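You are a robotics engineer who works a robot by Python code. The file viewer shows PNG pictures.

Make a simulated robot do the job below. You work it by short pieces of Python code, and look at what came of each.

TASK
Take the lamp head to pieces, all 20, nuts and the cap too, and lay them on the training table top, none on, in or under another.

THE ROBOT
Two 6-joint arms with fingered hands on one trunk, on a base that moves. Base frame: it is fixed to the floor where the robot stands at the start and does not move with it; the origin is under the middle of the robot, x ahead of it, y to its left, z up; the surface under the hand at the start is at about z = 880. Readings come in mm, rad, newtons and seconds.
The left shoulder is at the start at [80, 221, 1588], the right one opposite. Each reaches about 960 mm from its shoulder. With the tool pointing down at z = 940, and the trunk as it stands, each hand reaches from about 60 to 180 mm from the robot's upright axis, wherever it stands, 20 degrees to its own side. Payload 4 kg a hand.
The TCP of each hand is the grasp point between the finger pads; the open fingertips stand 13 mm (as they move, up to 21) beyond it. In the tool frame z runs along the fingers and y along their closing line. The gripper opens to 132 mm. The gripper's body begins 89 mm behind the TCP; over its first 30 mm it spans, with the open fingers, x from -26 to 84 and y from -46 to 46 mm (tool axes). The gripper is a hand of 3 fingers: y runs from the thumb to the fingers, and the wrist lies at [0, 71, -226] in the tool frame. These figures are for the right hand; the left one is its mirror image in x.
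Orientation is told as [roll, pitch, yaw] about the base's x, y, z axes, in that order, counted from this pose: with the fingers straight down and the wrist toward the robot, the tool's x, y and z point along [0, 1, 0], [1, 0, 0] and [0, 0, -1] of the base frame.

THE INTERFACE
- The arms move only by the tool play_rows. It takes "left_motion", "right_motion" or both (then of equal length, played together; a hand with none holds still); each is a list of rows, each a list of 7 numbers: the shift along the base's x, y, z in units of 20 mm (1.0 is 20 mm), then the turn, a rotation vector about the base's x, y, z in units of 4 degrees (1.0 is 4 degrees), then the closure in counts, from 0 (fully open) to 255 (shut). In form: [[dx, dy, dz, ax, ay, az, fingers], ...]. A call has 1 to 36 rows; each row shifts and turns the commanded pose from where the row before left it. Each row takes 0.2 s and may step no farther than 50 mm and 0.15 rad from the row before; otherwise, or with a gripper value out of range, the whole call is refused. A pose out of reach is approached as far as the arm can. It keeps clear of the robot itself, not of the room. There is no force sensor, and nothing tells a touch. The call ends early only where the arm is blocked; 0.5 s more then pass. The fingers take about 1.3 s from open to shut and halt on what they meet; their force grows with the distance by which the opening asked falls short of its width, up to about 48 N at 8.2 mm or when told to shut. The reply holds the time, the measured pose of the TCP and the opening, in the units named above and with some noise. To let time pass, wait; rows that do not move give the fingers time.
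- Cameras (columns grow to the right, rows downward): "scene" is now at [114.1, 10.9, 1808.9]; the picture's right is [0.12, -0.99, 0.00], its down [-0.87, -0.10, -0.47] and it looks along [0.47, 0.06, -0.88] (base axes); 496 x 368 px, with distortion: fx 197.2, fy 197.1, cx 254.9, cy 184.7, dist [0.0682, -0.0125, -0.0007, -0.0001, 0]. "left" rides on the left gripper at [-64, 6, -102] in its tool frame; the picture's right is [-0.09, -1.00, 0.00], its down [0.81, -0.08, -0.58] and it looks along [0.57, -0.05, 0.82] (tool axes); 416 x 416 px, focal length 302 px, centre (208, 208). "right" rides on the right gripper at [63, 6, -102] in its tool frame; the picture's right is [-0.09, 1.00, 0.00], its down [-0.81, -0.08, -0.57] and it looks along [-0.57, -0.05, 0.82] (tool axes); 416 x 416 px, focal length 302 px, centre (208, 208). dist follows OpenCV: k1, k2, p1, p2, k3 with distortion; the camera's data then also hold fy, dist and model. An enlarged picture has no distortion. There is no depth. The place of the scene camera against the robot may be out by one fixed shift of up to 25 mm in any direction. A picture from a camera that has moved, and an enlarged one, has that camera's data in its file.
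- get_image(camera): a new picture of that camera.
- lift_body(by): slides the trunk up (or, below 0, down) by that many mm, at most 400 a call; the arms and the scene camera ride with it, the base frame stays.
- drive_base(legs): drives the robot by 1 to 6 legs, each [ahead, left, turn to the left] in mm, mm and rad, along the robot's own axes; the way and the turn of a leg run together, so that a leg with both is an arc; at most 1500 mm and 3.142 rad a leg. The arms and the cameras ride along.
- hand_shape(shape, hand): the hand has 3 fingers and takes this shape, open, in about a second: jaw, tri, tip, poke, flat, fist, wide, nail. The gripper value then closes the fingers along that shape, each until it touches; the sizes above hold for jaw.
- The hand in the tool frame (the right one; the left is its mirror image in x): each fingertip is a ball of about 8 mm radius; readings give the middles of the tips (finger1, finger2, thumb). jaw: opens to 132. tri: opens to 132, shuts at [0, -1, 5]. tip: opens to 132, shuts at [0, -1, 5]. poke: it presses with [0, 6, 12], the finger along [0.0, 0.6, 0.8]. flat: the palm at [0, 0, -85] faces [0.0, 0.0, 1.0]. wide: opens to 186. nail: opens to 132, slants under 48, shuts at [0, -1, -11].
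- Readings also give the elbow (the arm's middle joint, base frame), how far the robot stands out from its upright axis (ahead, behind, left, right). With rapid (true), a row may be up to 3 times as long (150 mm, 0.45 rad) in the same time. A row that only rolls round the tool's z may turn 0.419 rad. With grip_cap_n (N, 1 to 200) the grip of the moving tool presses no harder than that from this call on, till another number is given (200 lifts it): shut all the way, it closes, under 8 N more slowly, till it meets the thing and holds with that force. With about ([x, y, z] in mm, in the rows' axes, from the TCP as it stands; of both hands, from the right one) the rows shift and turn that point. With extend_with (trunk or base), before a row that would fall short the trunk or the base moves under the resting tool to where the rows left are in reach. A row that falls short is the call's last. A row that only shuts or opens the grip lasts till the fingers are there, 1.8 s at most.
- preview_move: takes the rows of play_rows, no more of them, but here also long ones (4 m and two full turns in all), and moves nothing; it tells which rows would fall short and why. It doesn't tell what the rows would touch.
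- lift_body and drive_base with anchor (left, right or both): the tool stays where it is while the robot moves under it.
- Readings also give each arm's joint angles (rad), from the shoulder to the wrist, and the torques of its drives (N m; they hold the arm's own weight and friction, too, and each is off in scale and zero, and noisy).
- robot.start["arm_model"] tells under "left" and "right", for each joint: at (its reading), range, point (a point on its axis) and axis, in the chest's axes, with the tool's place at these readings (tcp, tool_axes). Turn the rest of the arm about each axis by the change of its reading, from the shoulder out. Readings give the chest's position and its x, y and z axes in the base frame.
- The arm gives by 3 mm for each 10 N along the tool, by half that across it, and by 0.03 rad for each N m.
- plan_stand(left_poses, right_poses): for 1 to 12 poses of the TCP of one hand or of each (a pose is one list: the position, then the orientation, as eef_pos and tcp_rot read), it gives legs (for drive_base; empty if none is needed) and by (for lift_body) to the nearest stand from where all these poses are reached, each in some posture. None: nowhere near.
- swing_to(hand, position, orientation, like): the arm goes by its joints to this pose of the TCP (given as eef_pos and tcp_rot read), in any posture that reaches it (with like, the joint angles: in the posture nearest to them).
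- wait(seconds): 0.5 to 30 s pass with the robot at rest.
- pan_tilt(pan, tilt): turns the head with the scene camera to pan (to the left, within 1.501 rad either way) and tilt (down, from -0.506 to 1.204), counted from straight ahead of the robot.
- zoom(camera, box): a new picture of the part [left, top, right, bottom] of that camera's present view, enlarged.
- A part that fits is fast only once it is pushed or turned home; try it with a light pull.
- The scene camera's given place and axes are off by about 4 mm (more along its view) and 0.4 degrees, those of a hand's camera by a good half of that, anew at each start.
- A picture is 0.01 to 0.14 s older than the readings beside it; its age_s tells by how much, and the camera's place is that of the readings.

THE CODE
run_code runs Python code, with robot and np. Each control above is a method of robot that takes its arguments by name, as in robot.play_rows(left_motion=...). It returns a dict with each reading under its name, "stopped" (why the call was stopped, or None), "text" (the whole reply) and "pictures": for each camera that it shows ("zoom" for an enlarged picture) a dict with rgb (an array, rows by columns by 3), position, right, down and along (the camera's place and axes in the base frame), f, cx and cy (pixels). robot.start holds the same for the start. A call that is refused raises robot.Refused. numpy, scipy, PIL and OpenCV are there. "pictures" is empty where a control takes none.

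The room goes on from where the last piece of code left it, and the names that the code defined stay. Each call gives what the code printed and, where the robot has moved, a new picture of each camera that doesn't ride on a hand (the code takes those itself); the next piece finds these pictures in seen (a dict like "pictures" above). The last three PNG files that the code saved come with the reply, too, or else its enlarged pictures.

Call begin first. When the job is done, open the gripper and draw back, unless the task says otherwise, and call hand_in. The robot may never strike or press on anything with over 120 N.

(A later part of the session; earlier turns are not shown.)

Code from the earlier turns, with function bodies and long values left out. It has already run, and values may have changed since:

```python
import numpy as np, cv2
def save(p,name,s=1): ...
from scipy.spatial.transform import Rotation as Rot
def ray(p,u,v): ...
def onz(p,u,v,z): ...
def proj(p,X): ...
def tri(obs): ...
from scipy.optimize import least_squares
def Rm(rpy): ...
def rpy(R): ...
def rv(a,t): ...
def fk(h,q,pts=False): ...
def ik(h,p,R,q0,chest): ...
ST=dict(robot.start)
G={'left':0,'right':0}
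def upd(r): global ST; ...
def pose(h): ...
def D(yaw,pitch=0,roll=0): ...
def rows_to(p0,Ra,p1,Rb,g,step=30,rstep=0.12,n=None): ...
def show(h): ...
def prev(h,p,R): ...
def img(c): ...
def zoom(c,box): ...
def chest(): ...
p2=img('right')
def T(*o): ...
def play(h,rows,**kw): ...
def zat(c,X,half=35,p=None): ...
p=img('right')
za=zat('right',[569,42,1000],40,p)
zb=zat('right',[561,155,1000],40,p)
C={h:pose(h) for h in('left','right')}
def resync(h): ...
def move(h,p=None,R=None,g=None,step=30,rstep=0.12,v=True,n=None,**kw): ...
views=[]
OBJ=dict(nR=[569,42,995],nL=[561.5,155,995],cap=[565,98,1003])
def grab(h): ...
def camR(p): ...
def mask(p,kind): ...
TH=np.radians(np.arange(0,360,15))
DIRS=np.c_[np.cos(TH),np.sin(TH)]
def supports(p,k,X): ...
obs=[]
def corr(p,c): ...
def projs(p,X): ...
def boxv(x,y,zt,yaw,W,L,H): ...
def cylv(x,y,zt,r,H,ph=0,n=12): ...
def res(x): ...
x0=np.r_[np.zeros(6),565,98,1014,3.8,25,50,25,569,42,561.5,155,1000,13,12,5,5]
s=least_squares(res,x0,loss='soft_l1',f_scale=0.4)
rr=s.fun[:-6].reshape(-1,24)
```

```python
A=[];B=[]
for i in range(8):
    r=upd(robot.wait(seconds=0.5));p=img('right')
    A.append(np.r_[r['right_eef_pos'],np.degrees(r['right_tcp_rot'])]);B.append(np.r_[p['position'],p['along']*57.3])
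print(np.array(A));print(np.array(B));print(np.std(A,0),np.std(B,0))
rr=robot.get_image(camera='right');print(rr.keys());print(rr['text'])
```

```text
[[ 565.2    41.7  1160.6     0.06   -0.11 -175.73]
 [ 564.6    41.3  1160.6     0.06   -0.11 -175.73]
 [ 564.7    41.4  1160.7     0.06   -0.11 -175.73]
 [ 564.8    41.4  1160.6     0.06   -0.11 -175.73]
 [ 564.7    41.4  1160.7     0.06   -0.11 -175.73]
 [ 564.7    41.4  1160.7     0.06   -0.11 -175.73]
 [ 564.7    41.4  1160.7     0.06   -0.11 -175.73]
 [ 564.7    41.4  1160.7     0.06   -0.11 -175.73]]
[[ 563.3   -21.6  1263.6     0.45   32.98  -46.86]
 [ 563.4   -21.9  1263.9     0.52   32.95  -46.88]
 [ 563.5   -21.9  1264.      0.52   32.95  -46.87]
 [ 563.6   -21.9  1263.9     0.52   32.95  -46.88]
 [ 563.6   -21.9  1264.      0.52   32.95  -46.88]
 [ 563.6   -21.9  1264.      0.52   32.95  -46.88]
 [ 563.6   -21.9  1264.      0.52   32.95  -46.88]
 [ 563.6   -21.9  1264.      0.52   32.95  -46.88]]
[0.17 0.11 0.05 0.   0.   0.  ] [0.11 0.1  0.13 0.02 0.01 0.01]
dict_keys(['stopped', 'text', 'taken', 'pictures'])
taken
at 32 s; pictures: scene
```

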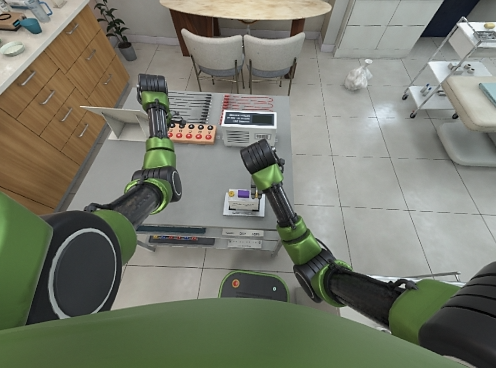

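```python
def settle(t=0.5): return upd(robot.wait(seconds=t))
def lookpose(h,X,R,d):
    s=1 if h=='right' else -1
    cam=np.array([63*s,6,-102.]);al=np.array([-0.57*s,-0.05,0.82])
    return np.array(X)-R@(cam+al*d)
def safe(P,R,zmin):
    pts=np.array([[x,y,z] for x in(-28,28) for y in(-84,84) for z in(13,-138)])
    return (P+pts@R.T)[:,2].min()>zmin
rng=np.random.default_rng(0)
for yaw,pi,ro,d in [(184,0,-35,230),(184,-30,-30,250),(184,-35,0,260),(170,-30,25,300),(184,0,25,260),(175,25,20,300),(165,30,0,260),(160,25,-30,230),(130,0,-30,230),(120,-25,0,240),(130,-25,20,260),(150,0,0,200),(190,0,0,200),(184,0,0,330)]:
    R=D(yaw,pi,ro);P=lookpose('right',np.array([566,100,1005])+rng.normal(0,12,3)*[1,1,0],R,d)
    q,e=ik('right',P,R,ST['right_joint angles'],chest())
    if e>0.002 or not safe(P,R,1040) or abs(q[6])>2.95: print('skip',yaw,pi,ro,P,e);continue
    move('right',P,R,v=False);settle();views.append(grab('right'))
print(len(views))
obs=[]
for j,v in enumerate(views):
    for k in OBJ:
        if k in v:
            s=supports(v[k],k,OBJ[k])
            if s is not None: obs.append((j,k,v[k],s))
NV=len(views)
def res(x):
    V=dict(cap=boxv(*x[6:13]),nR=cylv(x[13],x[14],x[17],x[18],x[19],x[20]),nL=cylv(x[15],x[16],x[17],x[18],x[19],x[21]))
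    out=[];nz=x[22:].reshape(NV,6)
    for j,k,p,s in obs:
        q=corr(p,x[:6]+nz[j]);d=np.linalg.norm(np.array(OBJ[k])-p['position'])
        e=((projs(q,V[k])@DIRS.T).max(0)-s)*d/p['f']/0.25
        out.append(e/(1+(e/2)**2)**0.25)
    return np.r_[np.concatenate(out),x[:3]/2.5,x[3:6]/0.3,(nz/[0.7,0.7,0.7,0.12,0.12,0.12]).ravel()]
s2=least_squares(res,np.r_[x0,np.zeros(NV*6)],max_nfev=20);print(s2.x[:22],np.std(s2.fun))
cov=np.linalg.inv(s2.jac.T@s2.jac);print(np.sqrt(np.diag(cov))[:22]);print(s2.x[22:].reshape(NV,6).std(0))
```

```text
skip 184 0 -35 [ 569.38   -7.17 1036.88] 5.130641295234611e-13
skip 184 -30 -30 [ 594.7   -25.15 1051.08] 2.011759337509527e-12
skip 160 25 -30 [ 526.47    3.53 1039.79] 2.3633580257796608e-11
skip 130 0 -30 [ 494.96   39.6  1045.95] 3.354560123612701e-14
skip 130 -25 20 [ 553.91   32.07 1129.07] 0.12968710762298505
19
[   0.1     1.86    0.84   -0.33    0.36    0.08  566.    100.77 1020.04
    3.84   24.58   48.55   24.23  569.69   45.81  562.28  155.78 1008.52
   12.69    9.12    4.63    3.39] 0.8165584087544104
[0.54 0.55 0.93 0.08 0.09 0.12 0.42 0.48 0.61 0.15 0.1  0.18 0.15 0.45
 0.52 0.43 0.52 0.62 0.05 0.09 0.43 0.44]
[0.51 0.46 0.58 0.05 0.05 0.06]
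at 51 s; pictures: scene, 147_zoom.png, 148_zoom.png, 149_zoom.png
```

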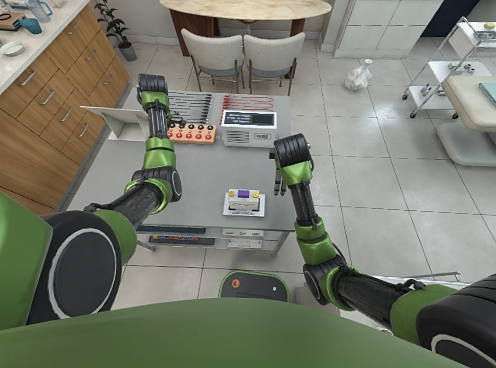

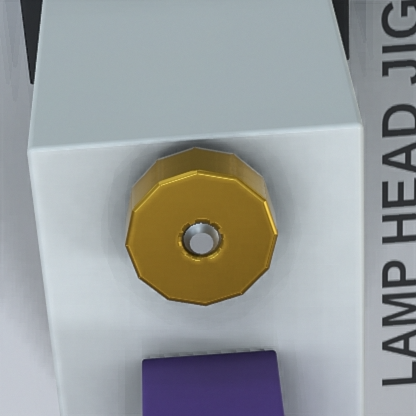

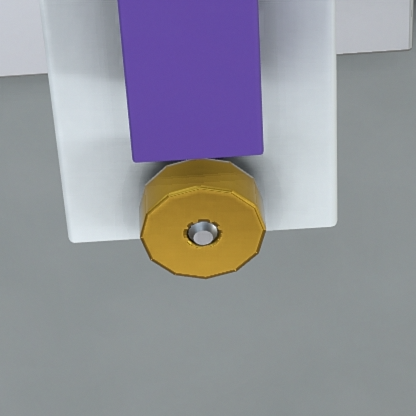

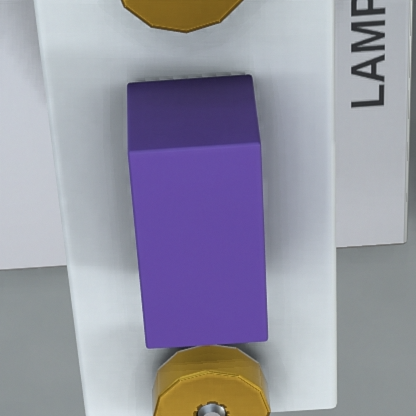

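```python
CAL={'right':s2.x[:6].copy(),'left':np.zeros(6),'scene':np.zeros(6)}
def img(c): return corr(robot.get_image(camera=c)['pictures'][c],CAL[c]) if c!='scene' else robot.get_image(camera=c)['pictures'][c]
def zoom(c,box): return corr(robot.zoom(camera=c,box=[int(round(b)) for b in box])['pictures']['zoom'],CAL[c])
nz=s2.x[22:].reshape(NV,6)
VP=[corr(v['p'],CAL['right']+nz[j]) for j,v in enumerate(views)]
def tile(ps,cols=2,s=1):
    ims=[p['rgb'] if isinstance(p,dict) else p for p in ps]
    H=max(i.shape[0] for i in ims);W=max(i.shape[1] for i in ims)
    ims=[np.pad(i,((0,H-i.shape[0]),(0,W-i.shape[1]),(0,0))) for i in ims]
    while len(ims)%cols: ims.append(np.zeros_like(ims[0]))
    return np.vstack([np.hstack(ims[i:i+cols]) for i in range(0,len(ims),cols)])
save(tile([VP[i] for i in (10,11,12,13)]),'a.png',2)
save(tile([VP[i] for i in (14,15,16,18)]),'b.png',2)
for dz in (0,-100):
  print('dz',dz)
  for x in (850,800,750,700,650,600,550,500):
    print(x,[ (lambda qe: 'ok' if qe[1]<0.002 else '--')(ik('right',np.array([x,y,890.]),D(170),[-0.6,0.5,0,1.0,-0.4,-1.2,-2.2],chest()+[0,0,dz])) for y in (450,400,350,300,250,200,100,0,-100)])
```

```text
dz 0
850 ['--', '--', '--', '--', '--', '--', '--', '--', '--']
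800 ['--', '--', '--', '--', '--', '--', '--', '--', '--']
750 ['--', '--', '--', '--', '--', '--', '--', '--', 'ok']
700 ['--', '--', '--', '--', '--', '--', '--', 'ok', 'ok']
650 ['--', '--', '--', '--', '--', '--', 'ok', 'ok', 'ok']
600 ['--', '--', '--', '--', '--', '--', 'ok', 'ok', 'ok']
550 ['--', '--', '--', '--', '--', 'ok', 'ok', 'ok', 'ok']
500 ['--', '--', '--', '--', '--', 'ok', 'ok', 'ok', 'ok']
dz -100
850 ['--', '--', '--', '--', '--', '--', '--', '--', '--']
800 ['--', '--', '--', '--', '--', '--', '--', 'ok', 'ok']
750 ['--', '--', '--', '--', '--', '--', 'ok', 'ok', 'ok']
700 ['--', '--', '--', '--', '--', '--', 'ok', 'ok', 'ok']
650 ['--', '--', '--', '--', '--', 'ok', 'ok', 'ok', 'ok']
600 ['--', '--', '--', '--', 'ok', 'ok', 'ok', 'ok', 'ok']
550 ['--', '--', '--', '--', 'ok', 'ok', 'ok', 'ok', 'ok']
500 ['--', '--', '--', 'ok', 'ok', 'ok', 'ok', 'ok', 'ok']
at 51 s; pictures: a.png, b.png
```

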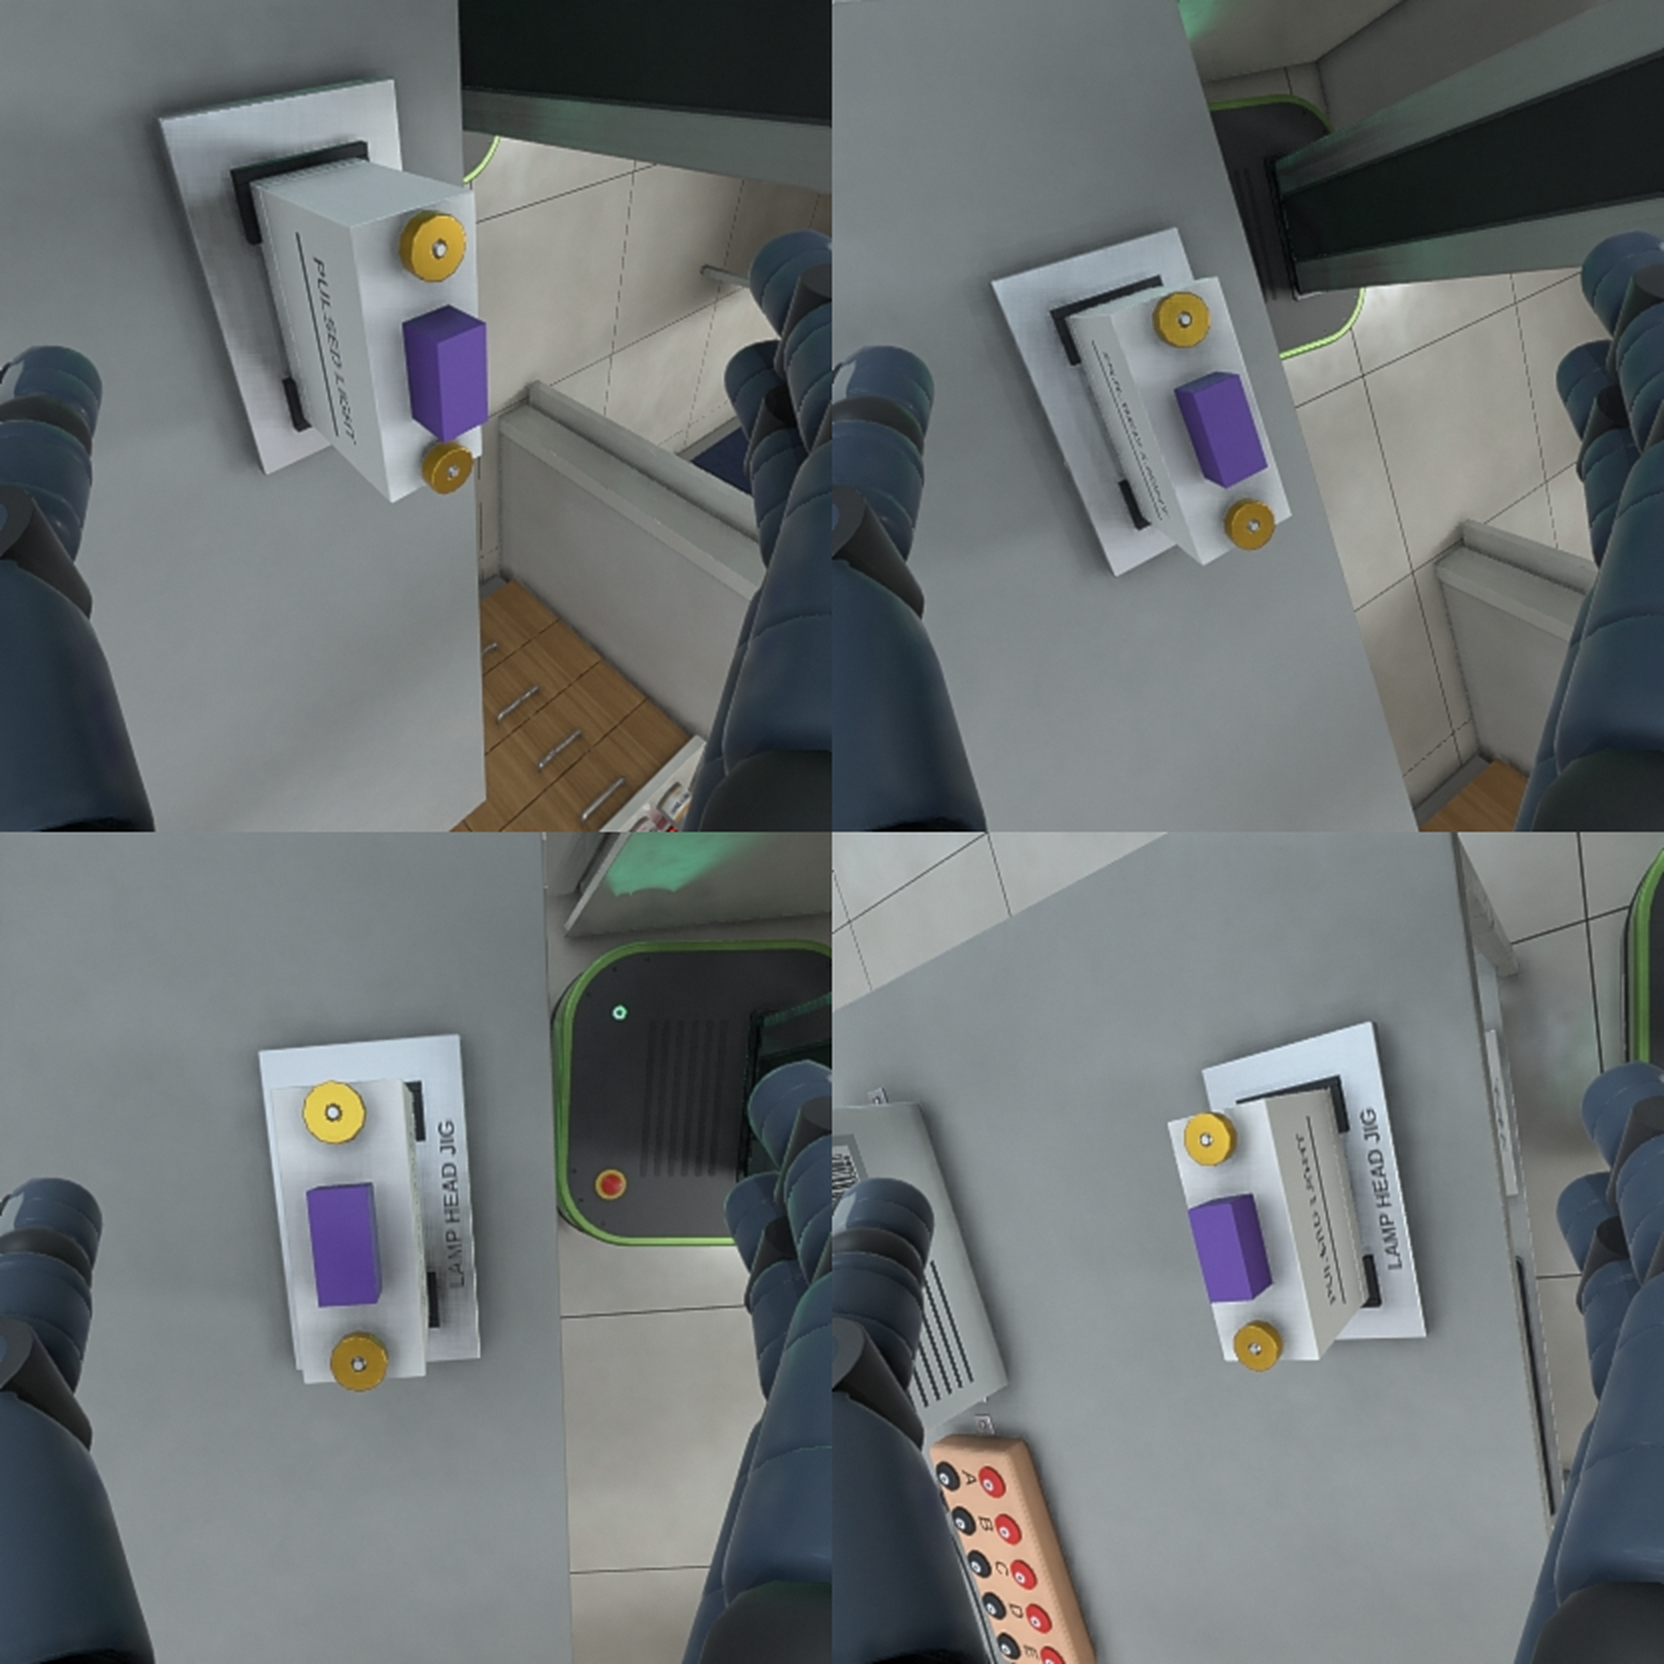

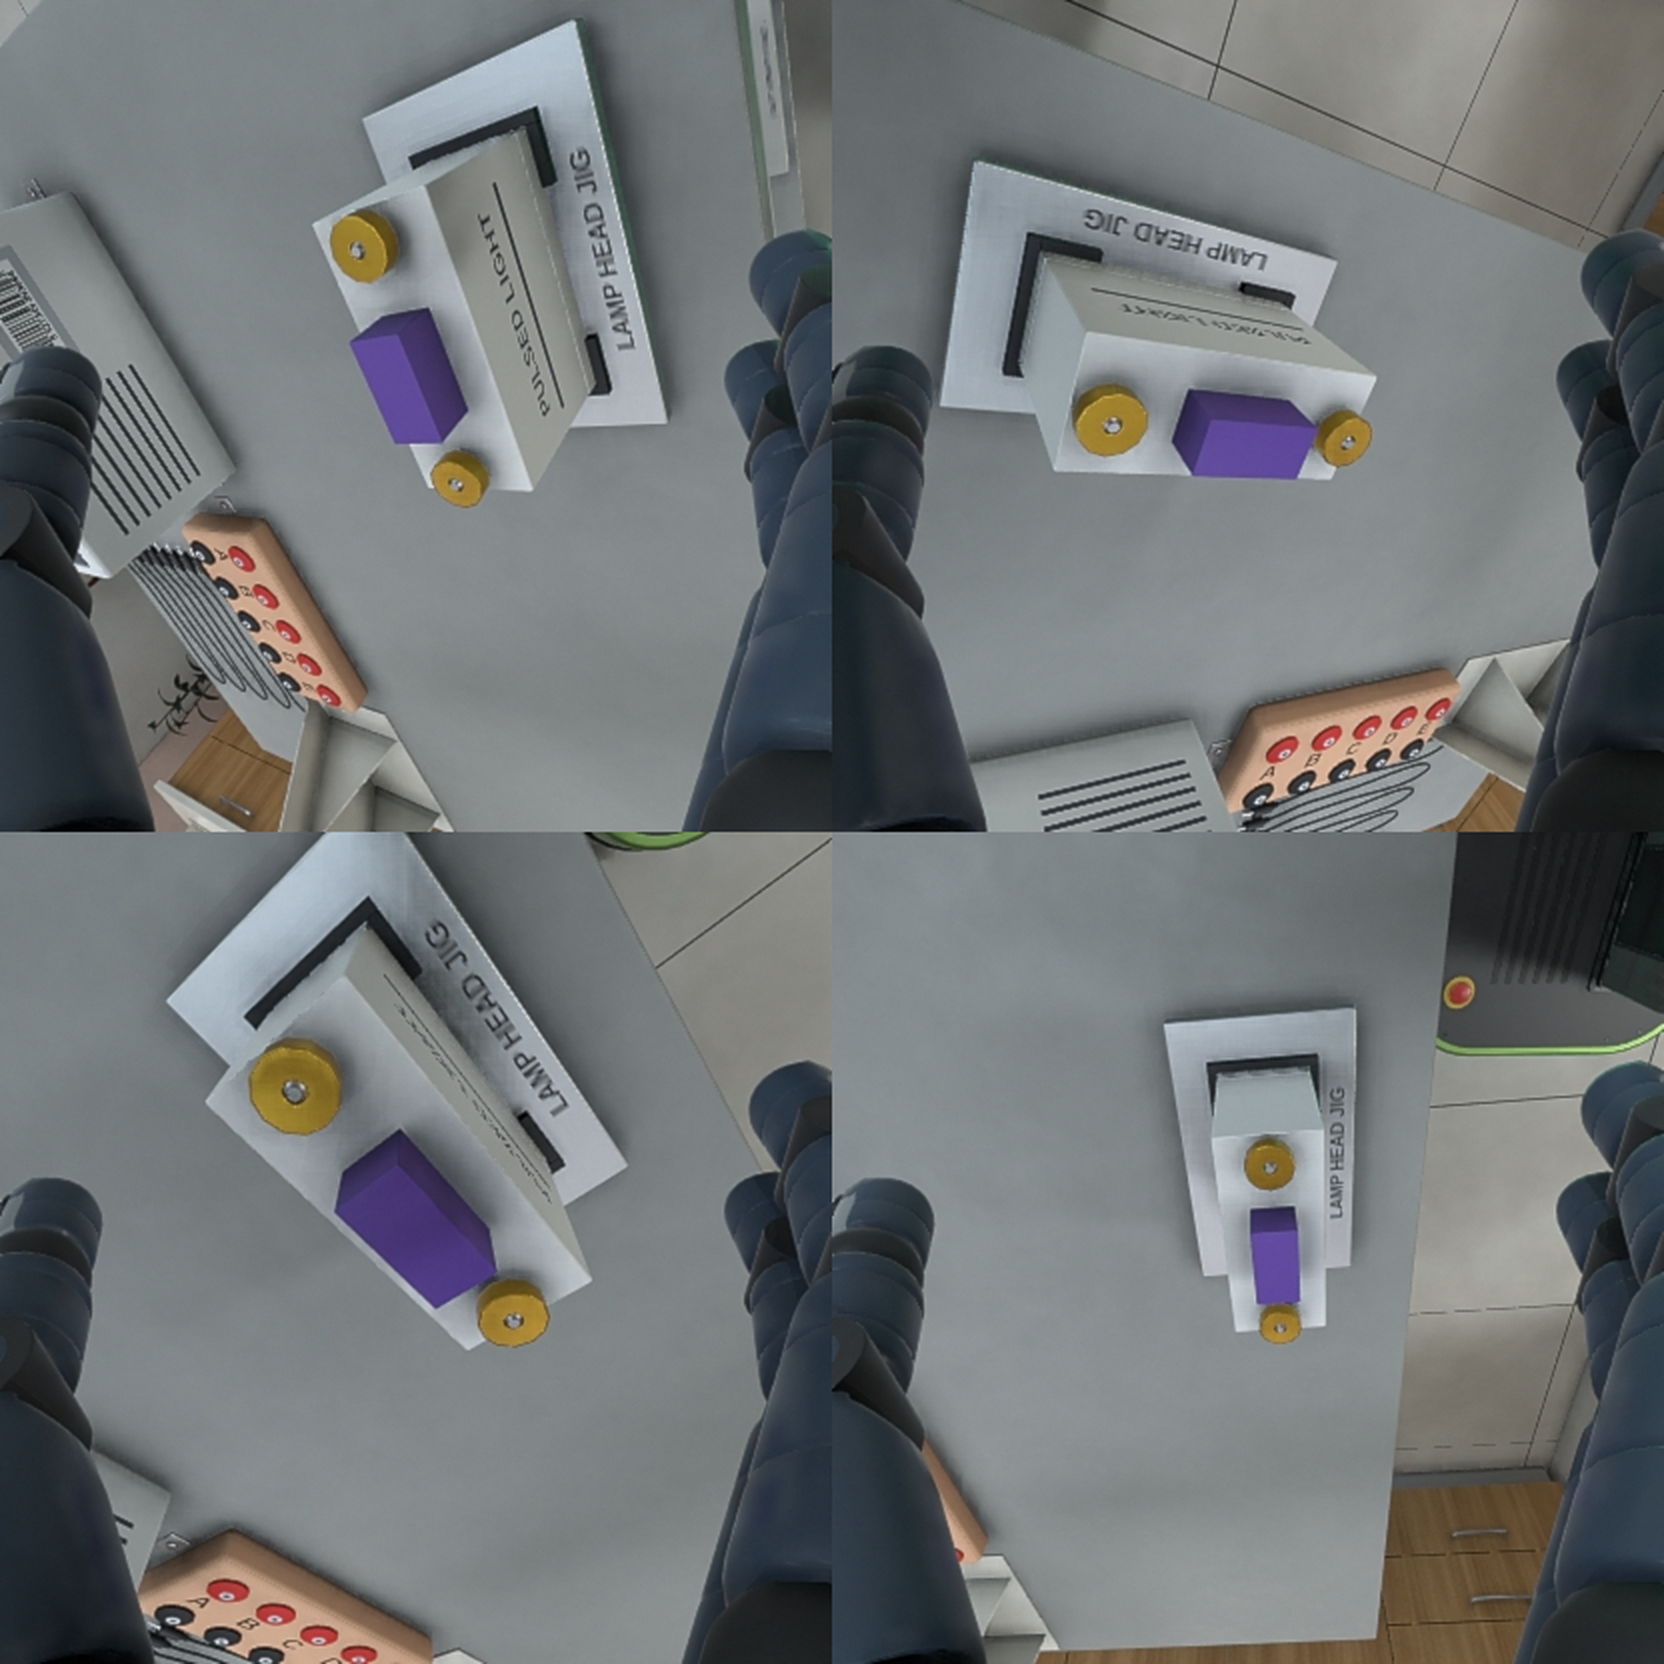

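```python
def TT(*o): 
    return tri([(VP[j],(u%832)/2,(v%832)/2) for j,u,v in o])
print('jig farR',TT((10,161,120),(11,992,282),(12,259,1051),(13,1201,1070),(14,363,119),(15,940,405),(16,167,1000),(18,1164,1023)))
print('jig nearR',TT((10,393,81),(11,1175,229),(12,459,1036),(13,1371,1022),(14,575,20),(15,975,162),(18,1356,1008)))
print('jig nearL',TT((12,480,1357),(13,1425,1337),(14,667,422),(15,1336,260),(16,627,1165),(18,1350,1265)))
print('cov farR',TT((10,351,227),(11,1109,316),(12,271,1087),(13,1168,1121),(14,313,223),(15,1056,470),(16,206,1101),(18,1212,1136)))
print('cov nearR',TT((10,473,192),(11,1218,278),(13,1263,1103),(14,425,185),(15,1087,332),(18,1323,1131)))
print('cov nearL',TT((11,1292,517),(12,425,1376),(13,1317,1360),(14,531,490),(15,1376,377),(16,591,1279),(18,1326,1326)))
print('table nearL',TT((10,486,800),(18,1376,1638)), tri([(VP[10],243,400),(VP[18],272,403),(corr(p2,CAL['right']),593/2,812/2)]))
print('unit corner',TT((13,1007,1385),(14,236,469),(15,1190,721)))
print('screw',TT((13,985,1424),(14,225,507),(15,1220,749),(16,176,1543)))
r=upd(robot.pan_tilt(pan=1.1,tilt=1.0));save(img('scene'),'a.png',2)
r=upd(robot.pan_tilt(pan=0.117,tilt=1.073))
```

```text
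jig farR (array([631.47,   5.17, 894.07]), [0.5, 0.5, 0.4, 1.2, 0.4, 0.2, 0.6, 0.9])
jig nearR (array([513.52,  -2.12, 893.48]), [1.0, 1.1, 0.6, 0.4, 0.5, 0.6, 0.8])
jig nearL (array([499.83, 195.62, 893.56]), [0.4, 0.9, 0.2, 0.4, 0.2, 0.4])
cov farR (array([599.04,  34.8 , 993.97]), [0.3, 1.3, 0.9, 0.7, 0.2, 1.1, 0.1, 0.8])
cov nearR (array([542.16,  31.74, 994.44]), [0.3, 0.4, 1.3, 0.7, 0.4, 0.1])
cov nearL (array([533.02, 166.18, 995.28]), [1.0, 0.2, 0.7, 0.4, 0.5, 0.7, 0.8])
table nearL (array([396.67, 917.46, 881.06]), [0.6, 0.6]) (array([395.68, 918.32, 880.56]), [1.2, 0.7, 1.5])
unit corner (array([942.72, 276.79, 874.93]), [0.1, 0.6, 0.5])
screw (array([976.94, 319.72, 887.63]), [1.0, 1.5, 0.2, 1.2])
at 55 s; pictures: scene, a.png
```

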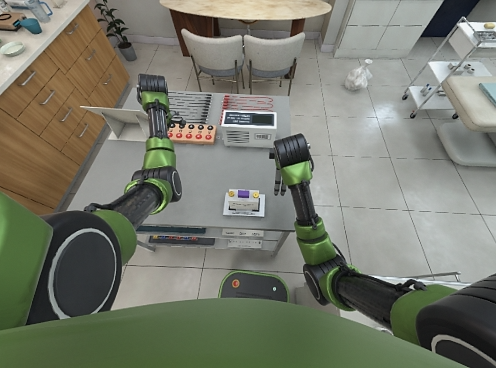

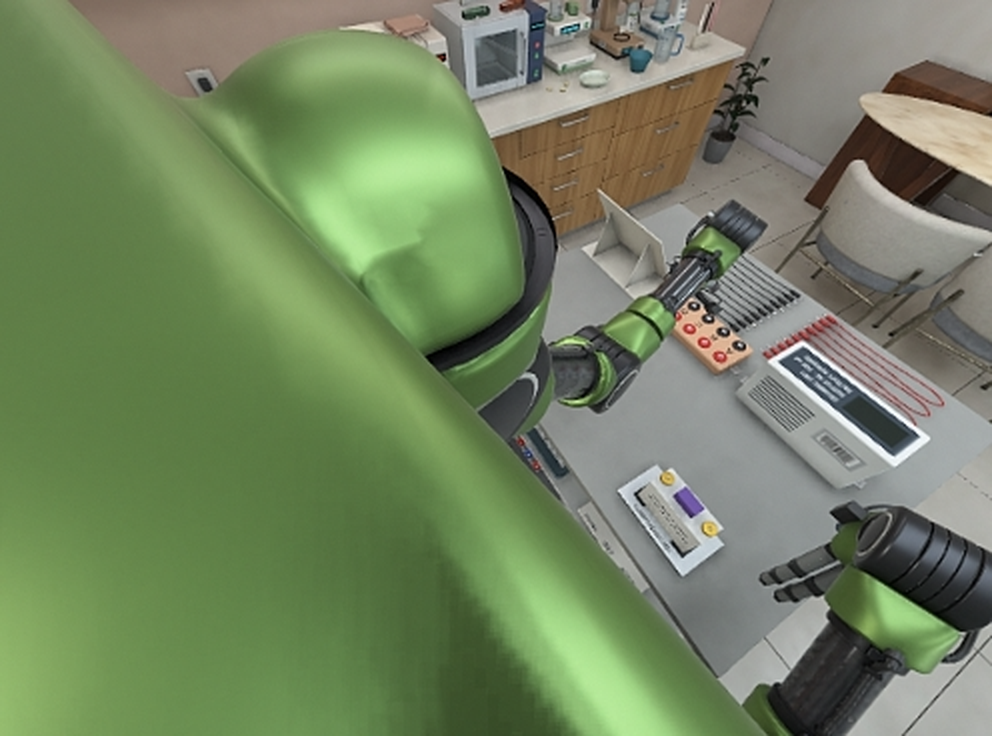

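```python
def grip(h,g,n=1,v=True,**kw):
    r=play(h,[[0,0,0,0,0,0,float(g)]]*n,**kw)
    if v: print('grip',g,'w',ST[h+'_width'],ST[h+'_fingertips'])
    return r
def shape(h,s):
    r=upd(robot.hand_shape(shape=s,hand=h));G[h]=0;return r
TAB={};pics=[]
for sh in ('jaw','tri','tip','nail'):
    shape('right',sh);TAB[sh]=[];print(sh)
    for g in (0,60,110,150,170,190,205,220,235,255):
        grip('right',g,2);TAB[sh].append((g,ST['right_width'],np.array(ST['right_fingertips'])))
        if g in(190,235): pics.append(img('right'))
save(tile(pics,4),'a.png')
shape('right','jaw')
```

```text
jaw
grip 0 w 132.1 [[12.6, 74.3, 4.7], [-11.6, 73.7, 4.7], [-0.2, -74.8, 4.1]]
grip 60 w 101.8 [[12.0, 57.1, 6.2], [-12.1, 58.1, 5.9], [-0.2, -59.5, 4.2]]
grip 110 w 74.6 [[11.7, 44.8, 4.8], [-11.6, 44.6, 4.8], [-0.4, -46.5, 4.4]]
grip 150 w 53.1 [[12.1, 34.9, 5.9], [-12.2, 35.0, 6.7], [-0.7, -36.0, 4.1]]
grip 170 w 43.7 [[12.0, 28.0, 5.5], [-12.2, 29.3, 5.0], [0.3, -31.9, 4.2]]
grip 190 w 33.6 [[11.2, 23.8, 5.7], [-12.0, 23.9, 5.2], [0.5, -25.6, 4.6]]
grip 205 w 26.7 [[12.3, 20.4, 5.4], [-12.2, 21.0, 5.1], [-0.8, -20.5, 3.8]]
grip 220 w 15.7 [[12.5, 16.4, 5.1], [-11.7, 15.8, 5.0], [-0.7, -17.5, 4.5]]
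grip 235 w 10.0 [[12.2, 9.9, 4.0], [-11.7, 9.7, 4.5], [0.4, -9.9, 1.6]]
grip 255 w 0.2 [[12.3, -11.0, -3.9], [-12.2, -11.9, -3.8], [0.4, 11.3, -7.0]]
tri
grip 0 w 132.2 [[11.5, 74.4, 5.8], [-12.0, 73.9, 6.2], [-0.2, -74.6, 3.9]]
grip 60 w 100.0 [[12.1, 58.4, 5.2], [-11.5, 58.5, 4.7], [-0.5, -60.1, 3.6]]
grip 110 w 74.1 [[11.9, 45.1, 4.6], [-11.9, 44.5, 4.9], [0.0, -46.0, 3.6]]
grip 150 w 53.1 [[12.2, 35.4, 5.2], [-12.0, 35.4, 5.7], [-0.1, -36.2, 3.2]]
grip 170 w 42.5 [[12.6, 29.9, 5.9], [-12.7, 29.8, 5.7], [0.0, -31.3, 4.2]]
grip 190 w 32.2 [[11.7, 24.0, 5.4], [-11.2, 24.6, 4.8], [-0.2, -24.7, 4.0]]
grip 205 w 26.4 [[11.2, 19.5, 5.1], [-12.4, 19.7, 5.4], [0.2, -21.6, 3.9]]
grip 220 w 18.8 [[12.5, 16.9, 5.1], [-11.8, 17.2, 5.1], [-0.6, -18.1, 4.5]]
grip 235 w 9.7 [[12.8, 12.7, 5.0], [-12.1, 12.1, 5.9], [0.6, -12.6, 4.2]]
grip 255 w 0.0 [[12.1, -9.5, -3.9], [-12.1, -10.3, -4.2], [-0.1, 11.1, -7.2]]
tip
grip 0 w 131.9 [[11.4, 74.8, 4.8], [-12.5, 73.2, 4.6], [0.0, -75.3, 4.4]]
grip 60 w 102.8 [[11.9, 58.7, 5.3], [-12.3, 57.9, 6.0], [-0.6, -59.2, 5.3]]
grip 110 w 74.1 [[11.4, 44.7, 5.1], [-11.7, 44.8, 5.6], [-0.5, -46.7, 3.3]]
grip 150 w 53.9 [[11.7, 34.3, 5.2], [-11.7, 34.5, 5.4], [-0.8, -36.4, 4.4]]
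grip 170 w 42.7 [[12.5, 30.3, 4.6], [-11.8, 29.4, 5.3], [0.0, -30.3, 3.7]]
grip 190 w 33.9 [[12.2, 23.9, 5.0], [-11.5, 24.7, 5.1], [0.5, -26.5, 3.8]]
grip 205 w 25.0 [[11.5, 20.4, 4.6], [-11.7, 20.6, 4.3], [-0.7, -22.2, 4.3]]
grip 220 w 17.4 [[11.7, 15.2, 4.5], [-12.6, 15.8, 5.3], [0.0, -16.8, 4.5]]
grip 235 w 10.1 [[11.6, 11.7, 4.8], [-11.4, 12.1, 5.0], [0.3, -13.5, 4.0]]
grip 255 w 0.0 [[11.5, -10.4, -2.9], [-12.8, -10.1, -3.2], [0.1, 11.2, -6.8]]
nail
grip 0 w 131.9 [[12.1, 74.4, 5.9], [-11.4, 74.2, 5.9], [0.4, -74.7, 3.6]]
grip 60 w 100.8 [[12.7, 58.3, 4.8], [-12.6, 57.8, 4.9], [-0.2, -59.0, 4.0]]
grip 110 w 75.4 [[10.9, 45.2, 5.7], [-12.6, 44.7, 4.7], [0.2, -45.7, 4.1]]
grip 150 w 53.9 [[11.7, 35.0, -6.8], [-12.4, 34.9, -6.8], [0.8, -35.3, -7.8]]
grip 170 w 43.3 [[12.8, 28.8, -10.8], [-11.9, 29.2, -11.1], [0.0, -30.2, -11.7]]
grip 190 w 34.0 [[12.1, 23.4, -11.2], [-12.7, 24.6, -11.0], [-0.1, -24.7, -11.8]]
grip 205 w 25.2 [[11.9, 20.4, -10.8], [-12.2, 20.7, -11.8], [-0.1, -21.2, -11.5]]
grip 220 w 18.2 [[12.2, 16.2, -11.2], [-11.5, 16.1, -10.8], [0.2, -17.6, -12.7]]
grip 235 w 10.2 [[12.0, 11.6, -11.1], [-11.5, 12.5, -10.5], [-0.2, -12.8, -12.8]]
grip 255 w 0.0 [[11.5, -4.4, -18.6], [-11.8, -3.9, -18.2], [-0.1, 3.9, -21.3]]
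at 108 s; pictures: scene, a.png
```

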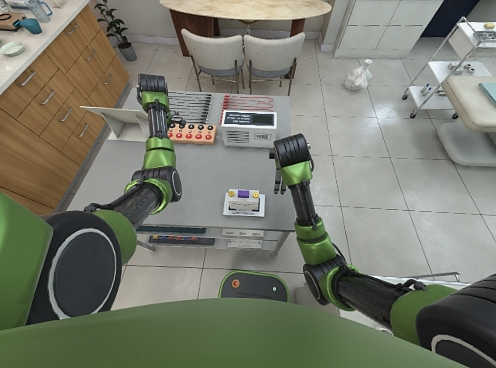

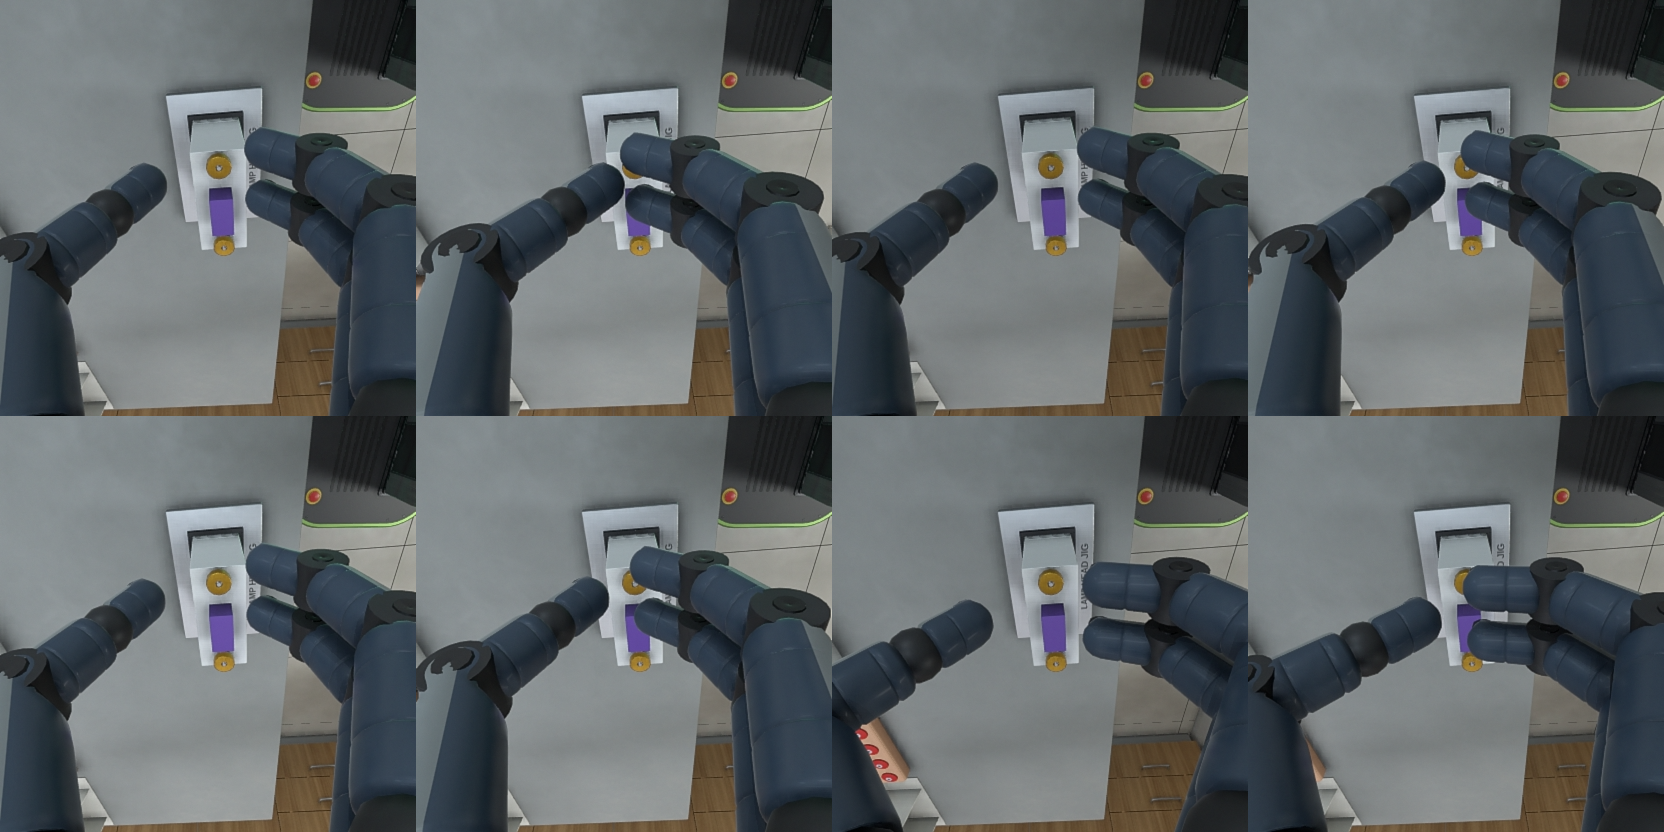

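```python
ANG=3.84;HC=np.array([566.0,100.8,0])
EU=np.array([np.cos(np.radians(ANG)),np.sin(np.radians(ANG)),0]);EW=np.array([-EU[1],EU[0],0])
def H(u,w,z): return HC+u*EU+w*EW+[0,0,z]
def toH(X): d=np.array(X)-HC;return np.array([d@EU,d@EW,d[2]])
def gw(w): return float(np.clip(255*(1-w/132.),0,255))
def fine(h,p,R,g=None,tol=0.8,it=2,**kw):
    p=np.array(p,float)
    move(h,p,R,g,v=False,**kw)
    for i in range(it+1):
        settle();pm,Rr=pose(h);e=pm-p;er=Rot.from_matrix(Rr@R.T).as_rotvec()
        if (np.linalg.norm(e)<tol and np.linalg.norm(er)<0.006) or i==it: break
        C[h]=(C[h][0]+0.7*e,Rot.from_rotvec(0.7*er).as_matrix()@C[h][1]);move(h,p,R,g,v=False)
    print(h,'fine H',toH(pm),'err',e,np.degrees(er),'q',np.array(ST[h+'_joint angles']))
def tips(h):
    P,R=pose(h);return P+np.array(ST[h+'_fingertips'])@R.T
YW=180+ANG
move('right',H(0,0,1070),D(YW),g=gw(50))
fine('right',H(0,0,1040),D(YW))
pa=img('right')
fine('right',H(0,0,1012),D(YW),step=10)
print([toH(t) for t in tips('right')])
pb=img('right');save(tile([pa,pb]),'a.png',1.8)
```

```text
right at [ 565.2  103.4 1073. ] err [-0.8  2.6  3. ] [-0.01  0.17  0.2 ] w 47.9 q [-0.78  0.21  0.    1.67 -0.44 -1.34 -2.45]
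right fine H [   0.7    -0.05 1040.1 ] err [0.7 0.  0.1] [0.1  0.18 0.2 ] q [-0.77  0.2   0.    1.6  -0.45 -1.26 -2.42]
right fine H [   0.17   -0.51 1011.5 ] err [ 0.2 -0.5 -0.5] [ 0.01 -0.17  0.03] q [-0.77  0.19  0.    1.53 -0.47 -1.18 -2.38]
[array([ -33.51,  -12.63, 1006.2 ]), array([ -32.73,   10.87, 1006.7 ]), array([  33.88,    0.01, 1007.  ])]
at 115 s; pictures: scene, a.png
```

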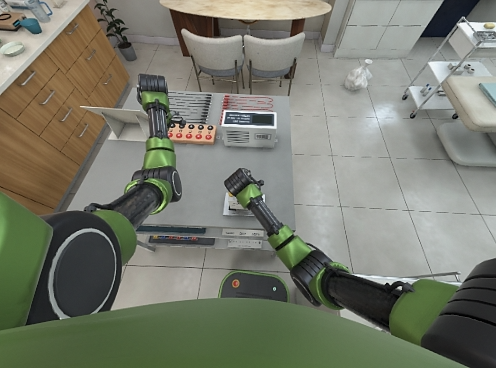

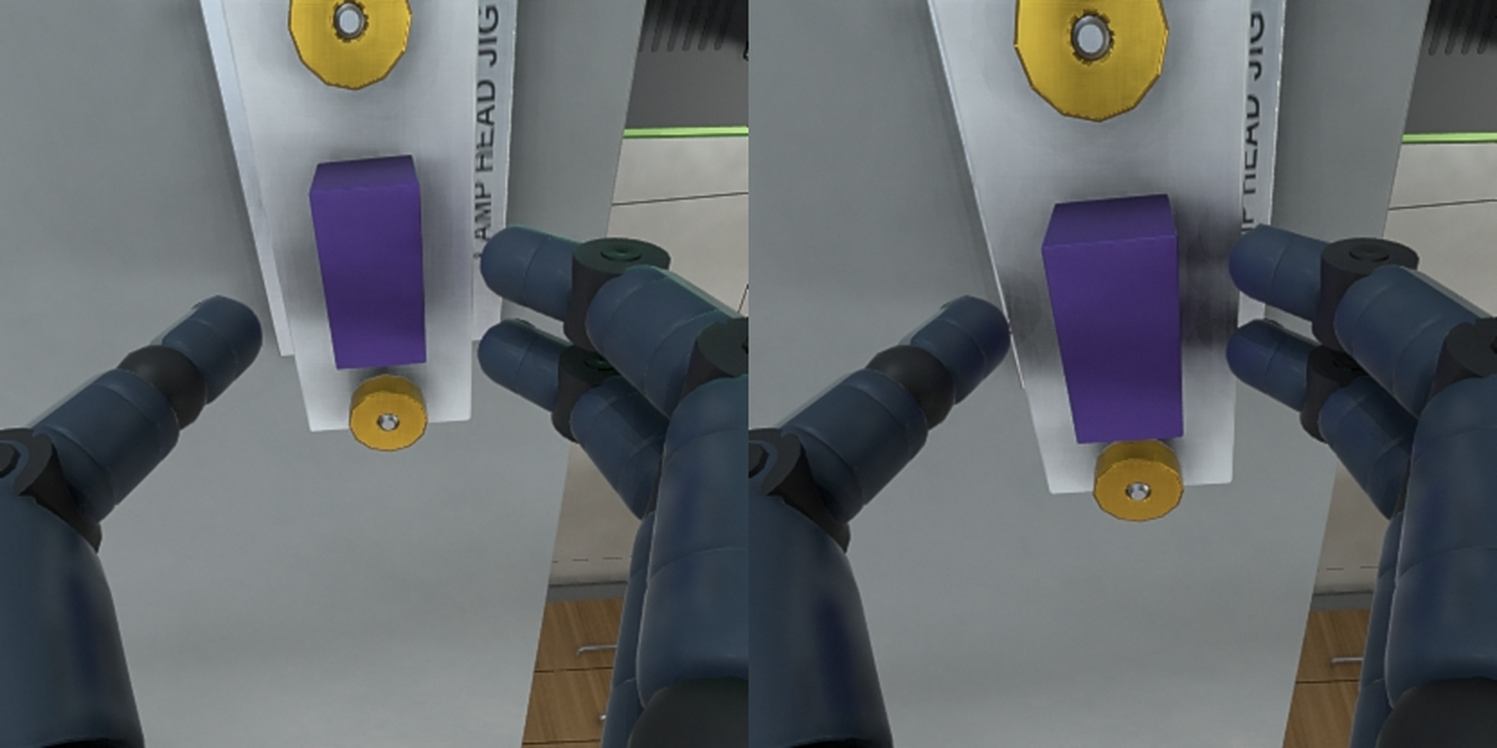

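```python
grip('right',255,2,grip_cap_n=15);pa=img('right');print(ST['right_joint torques'])
move('right',H(0,0,1020),step=3);print(ST['right_joint torques'],ST['right_fingertips']);pb=img('right')
save(tile([pa,pb]),'a.png',1.8)
```

```text
grip 255 w 22.9 [[12.0, 18.1, 4.9], [-12.9, 18.2, 4.3], [-0.2, -17.7, 2.9]]
[1.11, 11.07, 2.63, 7.62, -0.41, 0.7, 0.96]
right at [ 566.   100.9 1021.8] err [0.  0.1 1.8] [-0.06  0.05  0.2 ] w 22.9 q [-0.77  0.19  0.    1.55 -0.46 -1.2  -2.39]
[0.6, 10.34, 2.77, 7.37, 0.06, 0.24, 0.92] [[12.0, 18.1, 4.9], [-12.9, 18.2, 4.3], [-0.2, -17.7, 2.9]]
at 118 s; pictures: scene, a.png
```

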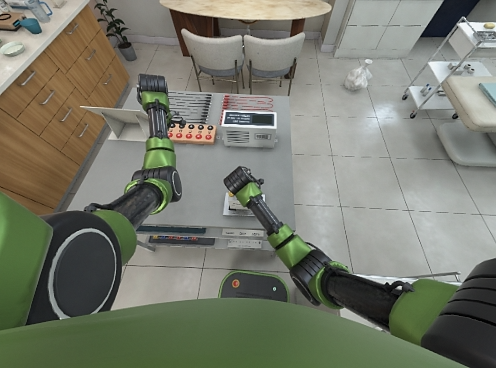

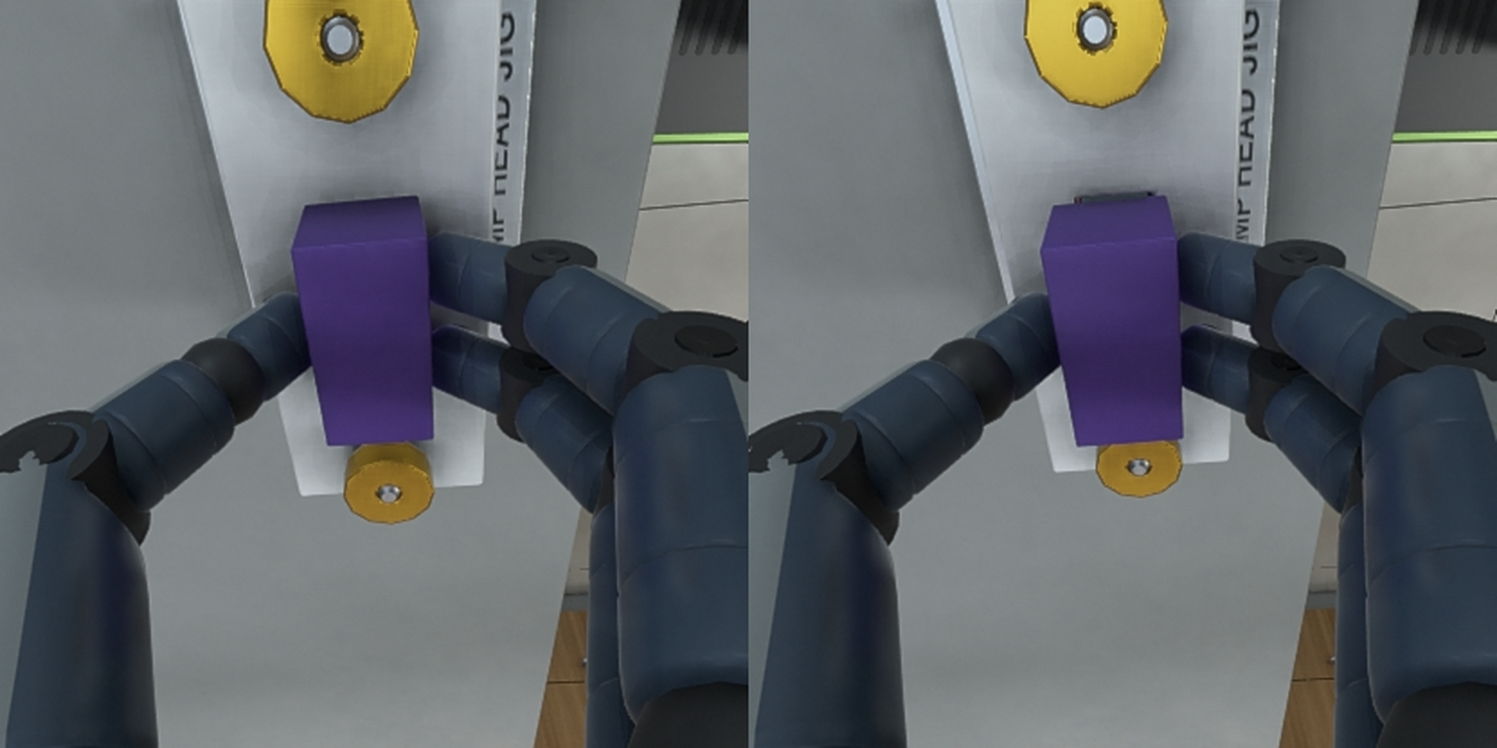

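```python
for j,u,v in [(13,0,87),(13,160,0),(14,0,24),(18,310,0),(18,272,403),(12,272,0),(12,286,416)]: print(toH(onz(VP[j],u,v,881)))
move('right',H(0,0,1060),step=6);pa=img('right')
move('right',H(-50,-190,1060),D(YW-20))
fine('right',H(-50,-190,906),D(YW-20))
for z in np.arange(904,894,-1.5):
    move('right',H(-50,-190,z),v=False);settle()
    print(z,pose('right')[0][2]-z,np.array(ST['right_joint torques']),np.array(ST['right_fingertips'])[:,2])
    if pose('right')[0][2]-z>2.2:break
pb=img('right');save(tile([pa,pb]),'a.png',1.8)
```

```text
[ 453.36 -253.29  881.  ]
[  63.82 -253.36  881.  ]
[ 356.87 -246.47  881.  ]
[-111.65 -184.65  881.  ]
[-114.38  824.83  881.  ]
[-115.63 -206.96  881.  ]
[-113.15  343.1   881.  ]
right at [ 566.2  100.1 1060.1] err [ 0.2 -0.7  0.1] [-0.05 -0.06  0.2 ] w 22.9 q [-0.77  0.2   0.    1.65 -0.45 -1.31 -2.44]
right at [ 528.2  -89.9 1059.8] err [-0.64  2.22 -0.2 ] [ 0.    0.   -0.09] w 22.9 q [-0.48 -0.13  0.    2.03 -0.47 -1.38 -2.41]
right fine H [ -50.11 -189.57  906.6 ] err [-0.14  0.42  0.6 ] [ 0.11 -0.03 -0.03] q [-0.47 -0.13  0.    1.58 -0.56 -0.98 -2.18]
904.0 1.0 [ 1.08  5.18  2.55  6.88 -0.07  0.24  0.88] [4.9 4.3 2.9]
902.5 0.20000000000004547 [ 0.6   4.75  2.63  6.32 -0.15  0.22  0.96] [4.9 4.3 2.9]
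901.0 0.10000000000002274 [ 0.48  5.2   2.45  6.5  -0.11  0.27  0.9 ] [4.9 4.3 2.9]
899.5 -1.0 [ 0.68  5.24  2.35  6.61 -0.02  0.3   0.94] [4.9 4.3 2.9]
898.0 -1.0 [ 0.59  5.5   2.25  6.58 -0.02  0.23  0.92] [4.9 4.3 2.9]
896.5 -1.0 [ 0.73  4.7   2.61  6.53 -0.09  0.26  0.99] [4.9 4.3 2.9]
895.0 0.6000000000000227 [0.25 4.71 2.27 6.21 0.17 0.41 1.02] [4.9 4.3 2.8]
at 133 s; pictures: scene, a.png
```

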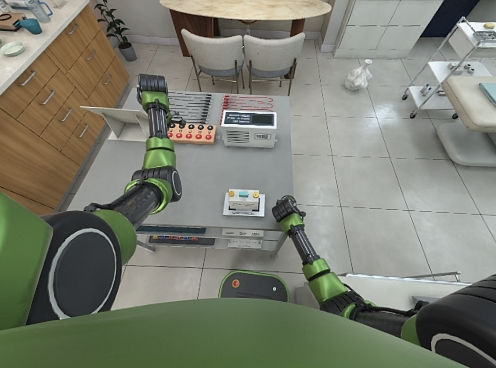

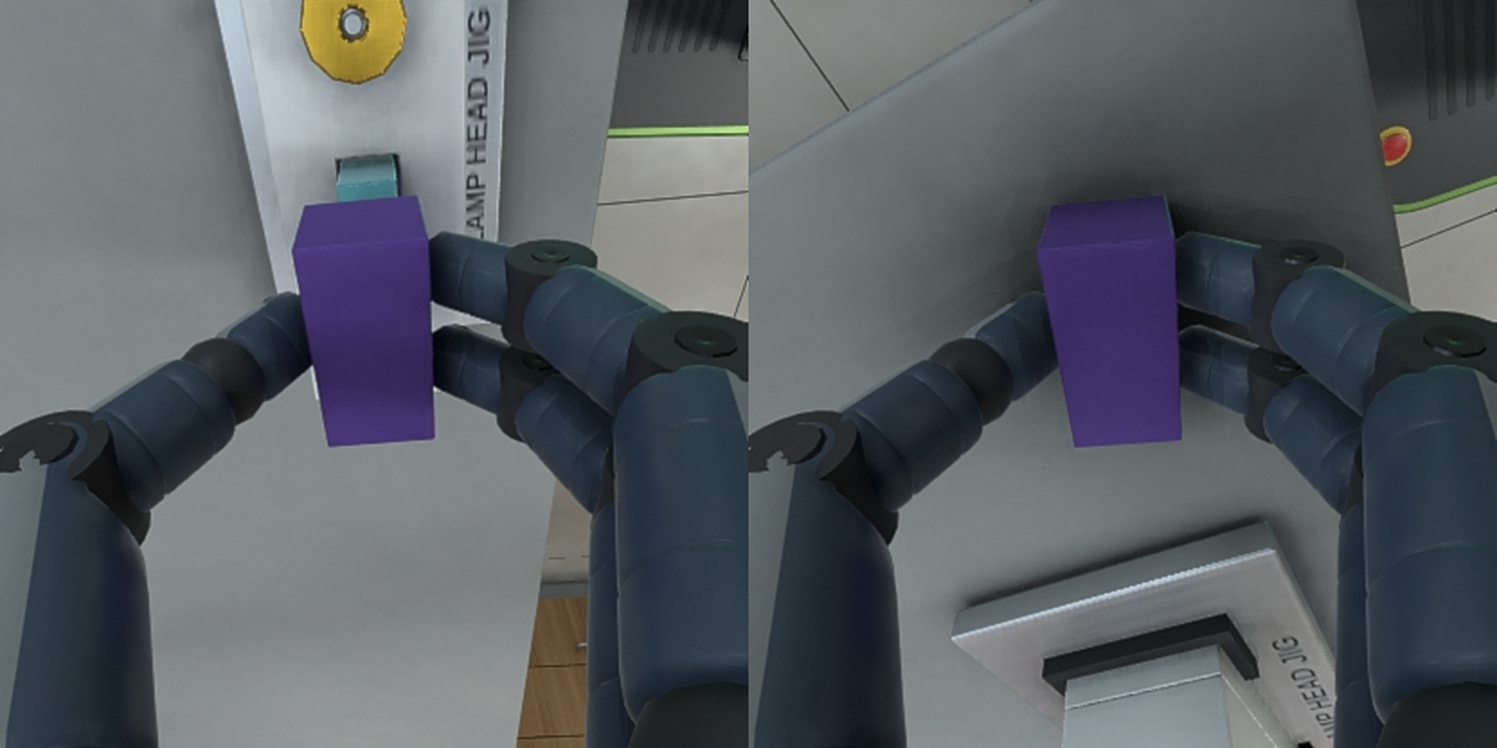

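```python
TZ=880.
grip('right',gw(48),3)
move('right',H(-50,-190,960),step=12);pa=img('right')
move('right',H(-20,-140,1060),D(YW))
move('right',H(0,-55,1060),D(YW));settle();pb=img('right')
zc=zat('right',H(0,0,1000),60,pb)
save(tile([pa,pb,zc],3),'a.png',1.4)
```

```text
grip 162.27272727272728 w 48.4 [[11.9, 31.3, 4.7], [-11.6, 33.0, 5.4], [0.1, -33.5, 4.5]]
right at [529.8 -92.6 959.1] err [ 0.96 -0.48 -0.9 ] [ 0.09 -0.09  0.03] w 48.9 q [-0.47 -0.15  0.    1.75 -0.51 -1.11 -2.27]
right at [ 554.   -39.2 1059.8] err [-1.42  1.03 -0.2 ] [-0.24  0.1  -0.25] w 48.9 q [-0.51 -0.04  0.    1.94 -0.3  -1.26 -2.69]
right at [ 567.9   47.3 1058.4] err [-1.78  1.38 -1.6 ] [-0.35  0.09 -0.37] w 48.9 q [-0.68  0.12  0.    1.76 -0.4  -1.3  -2.53]
at 140 s; pictures: scene, a.png
```

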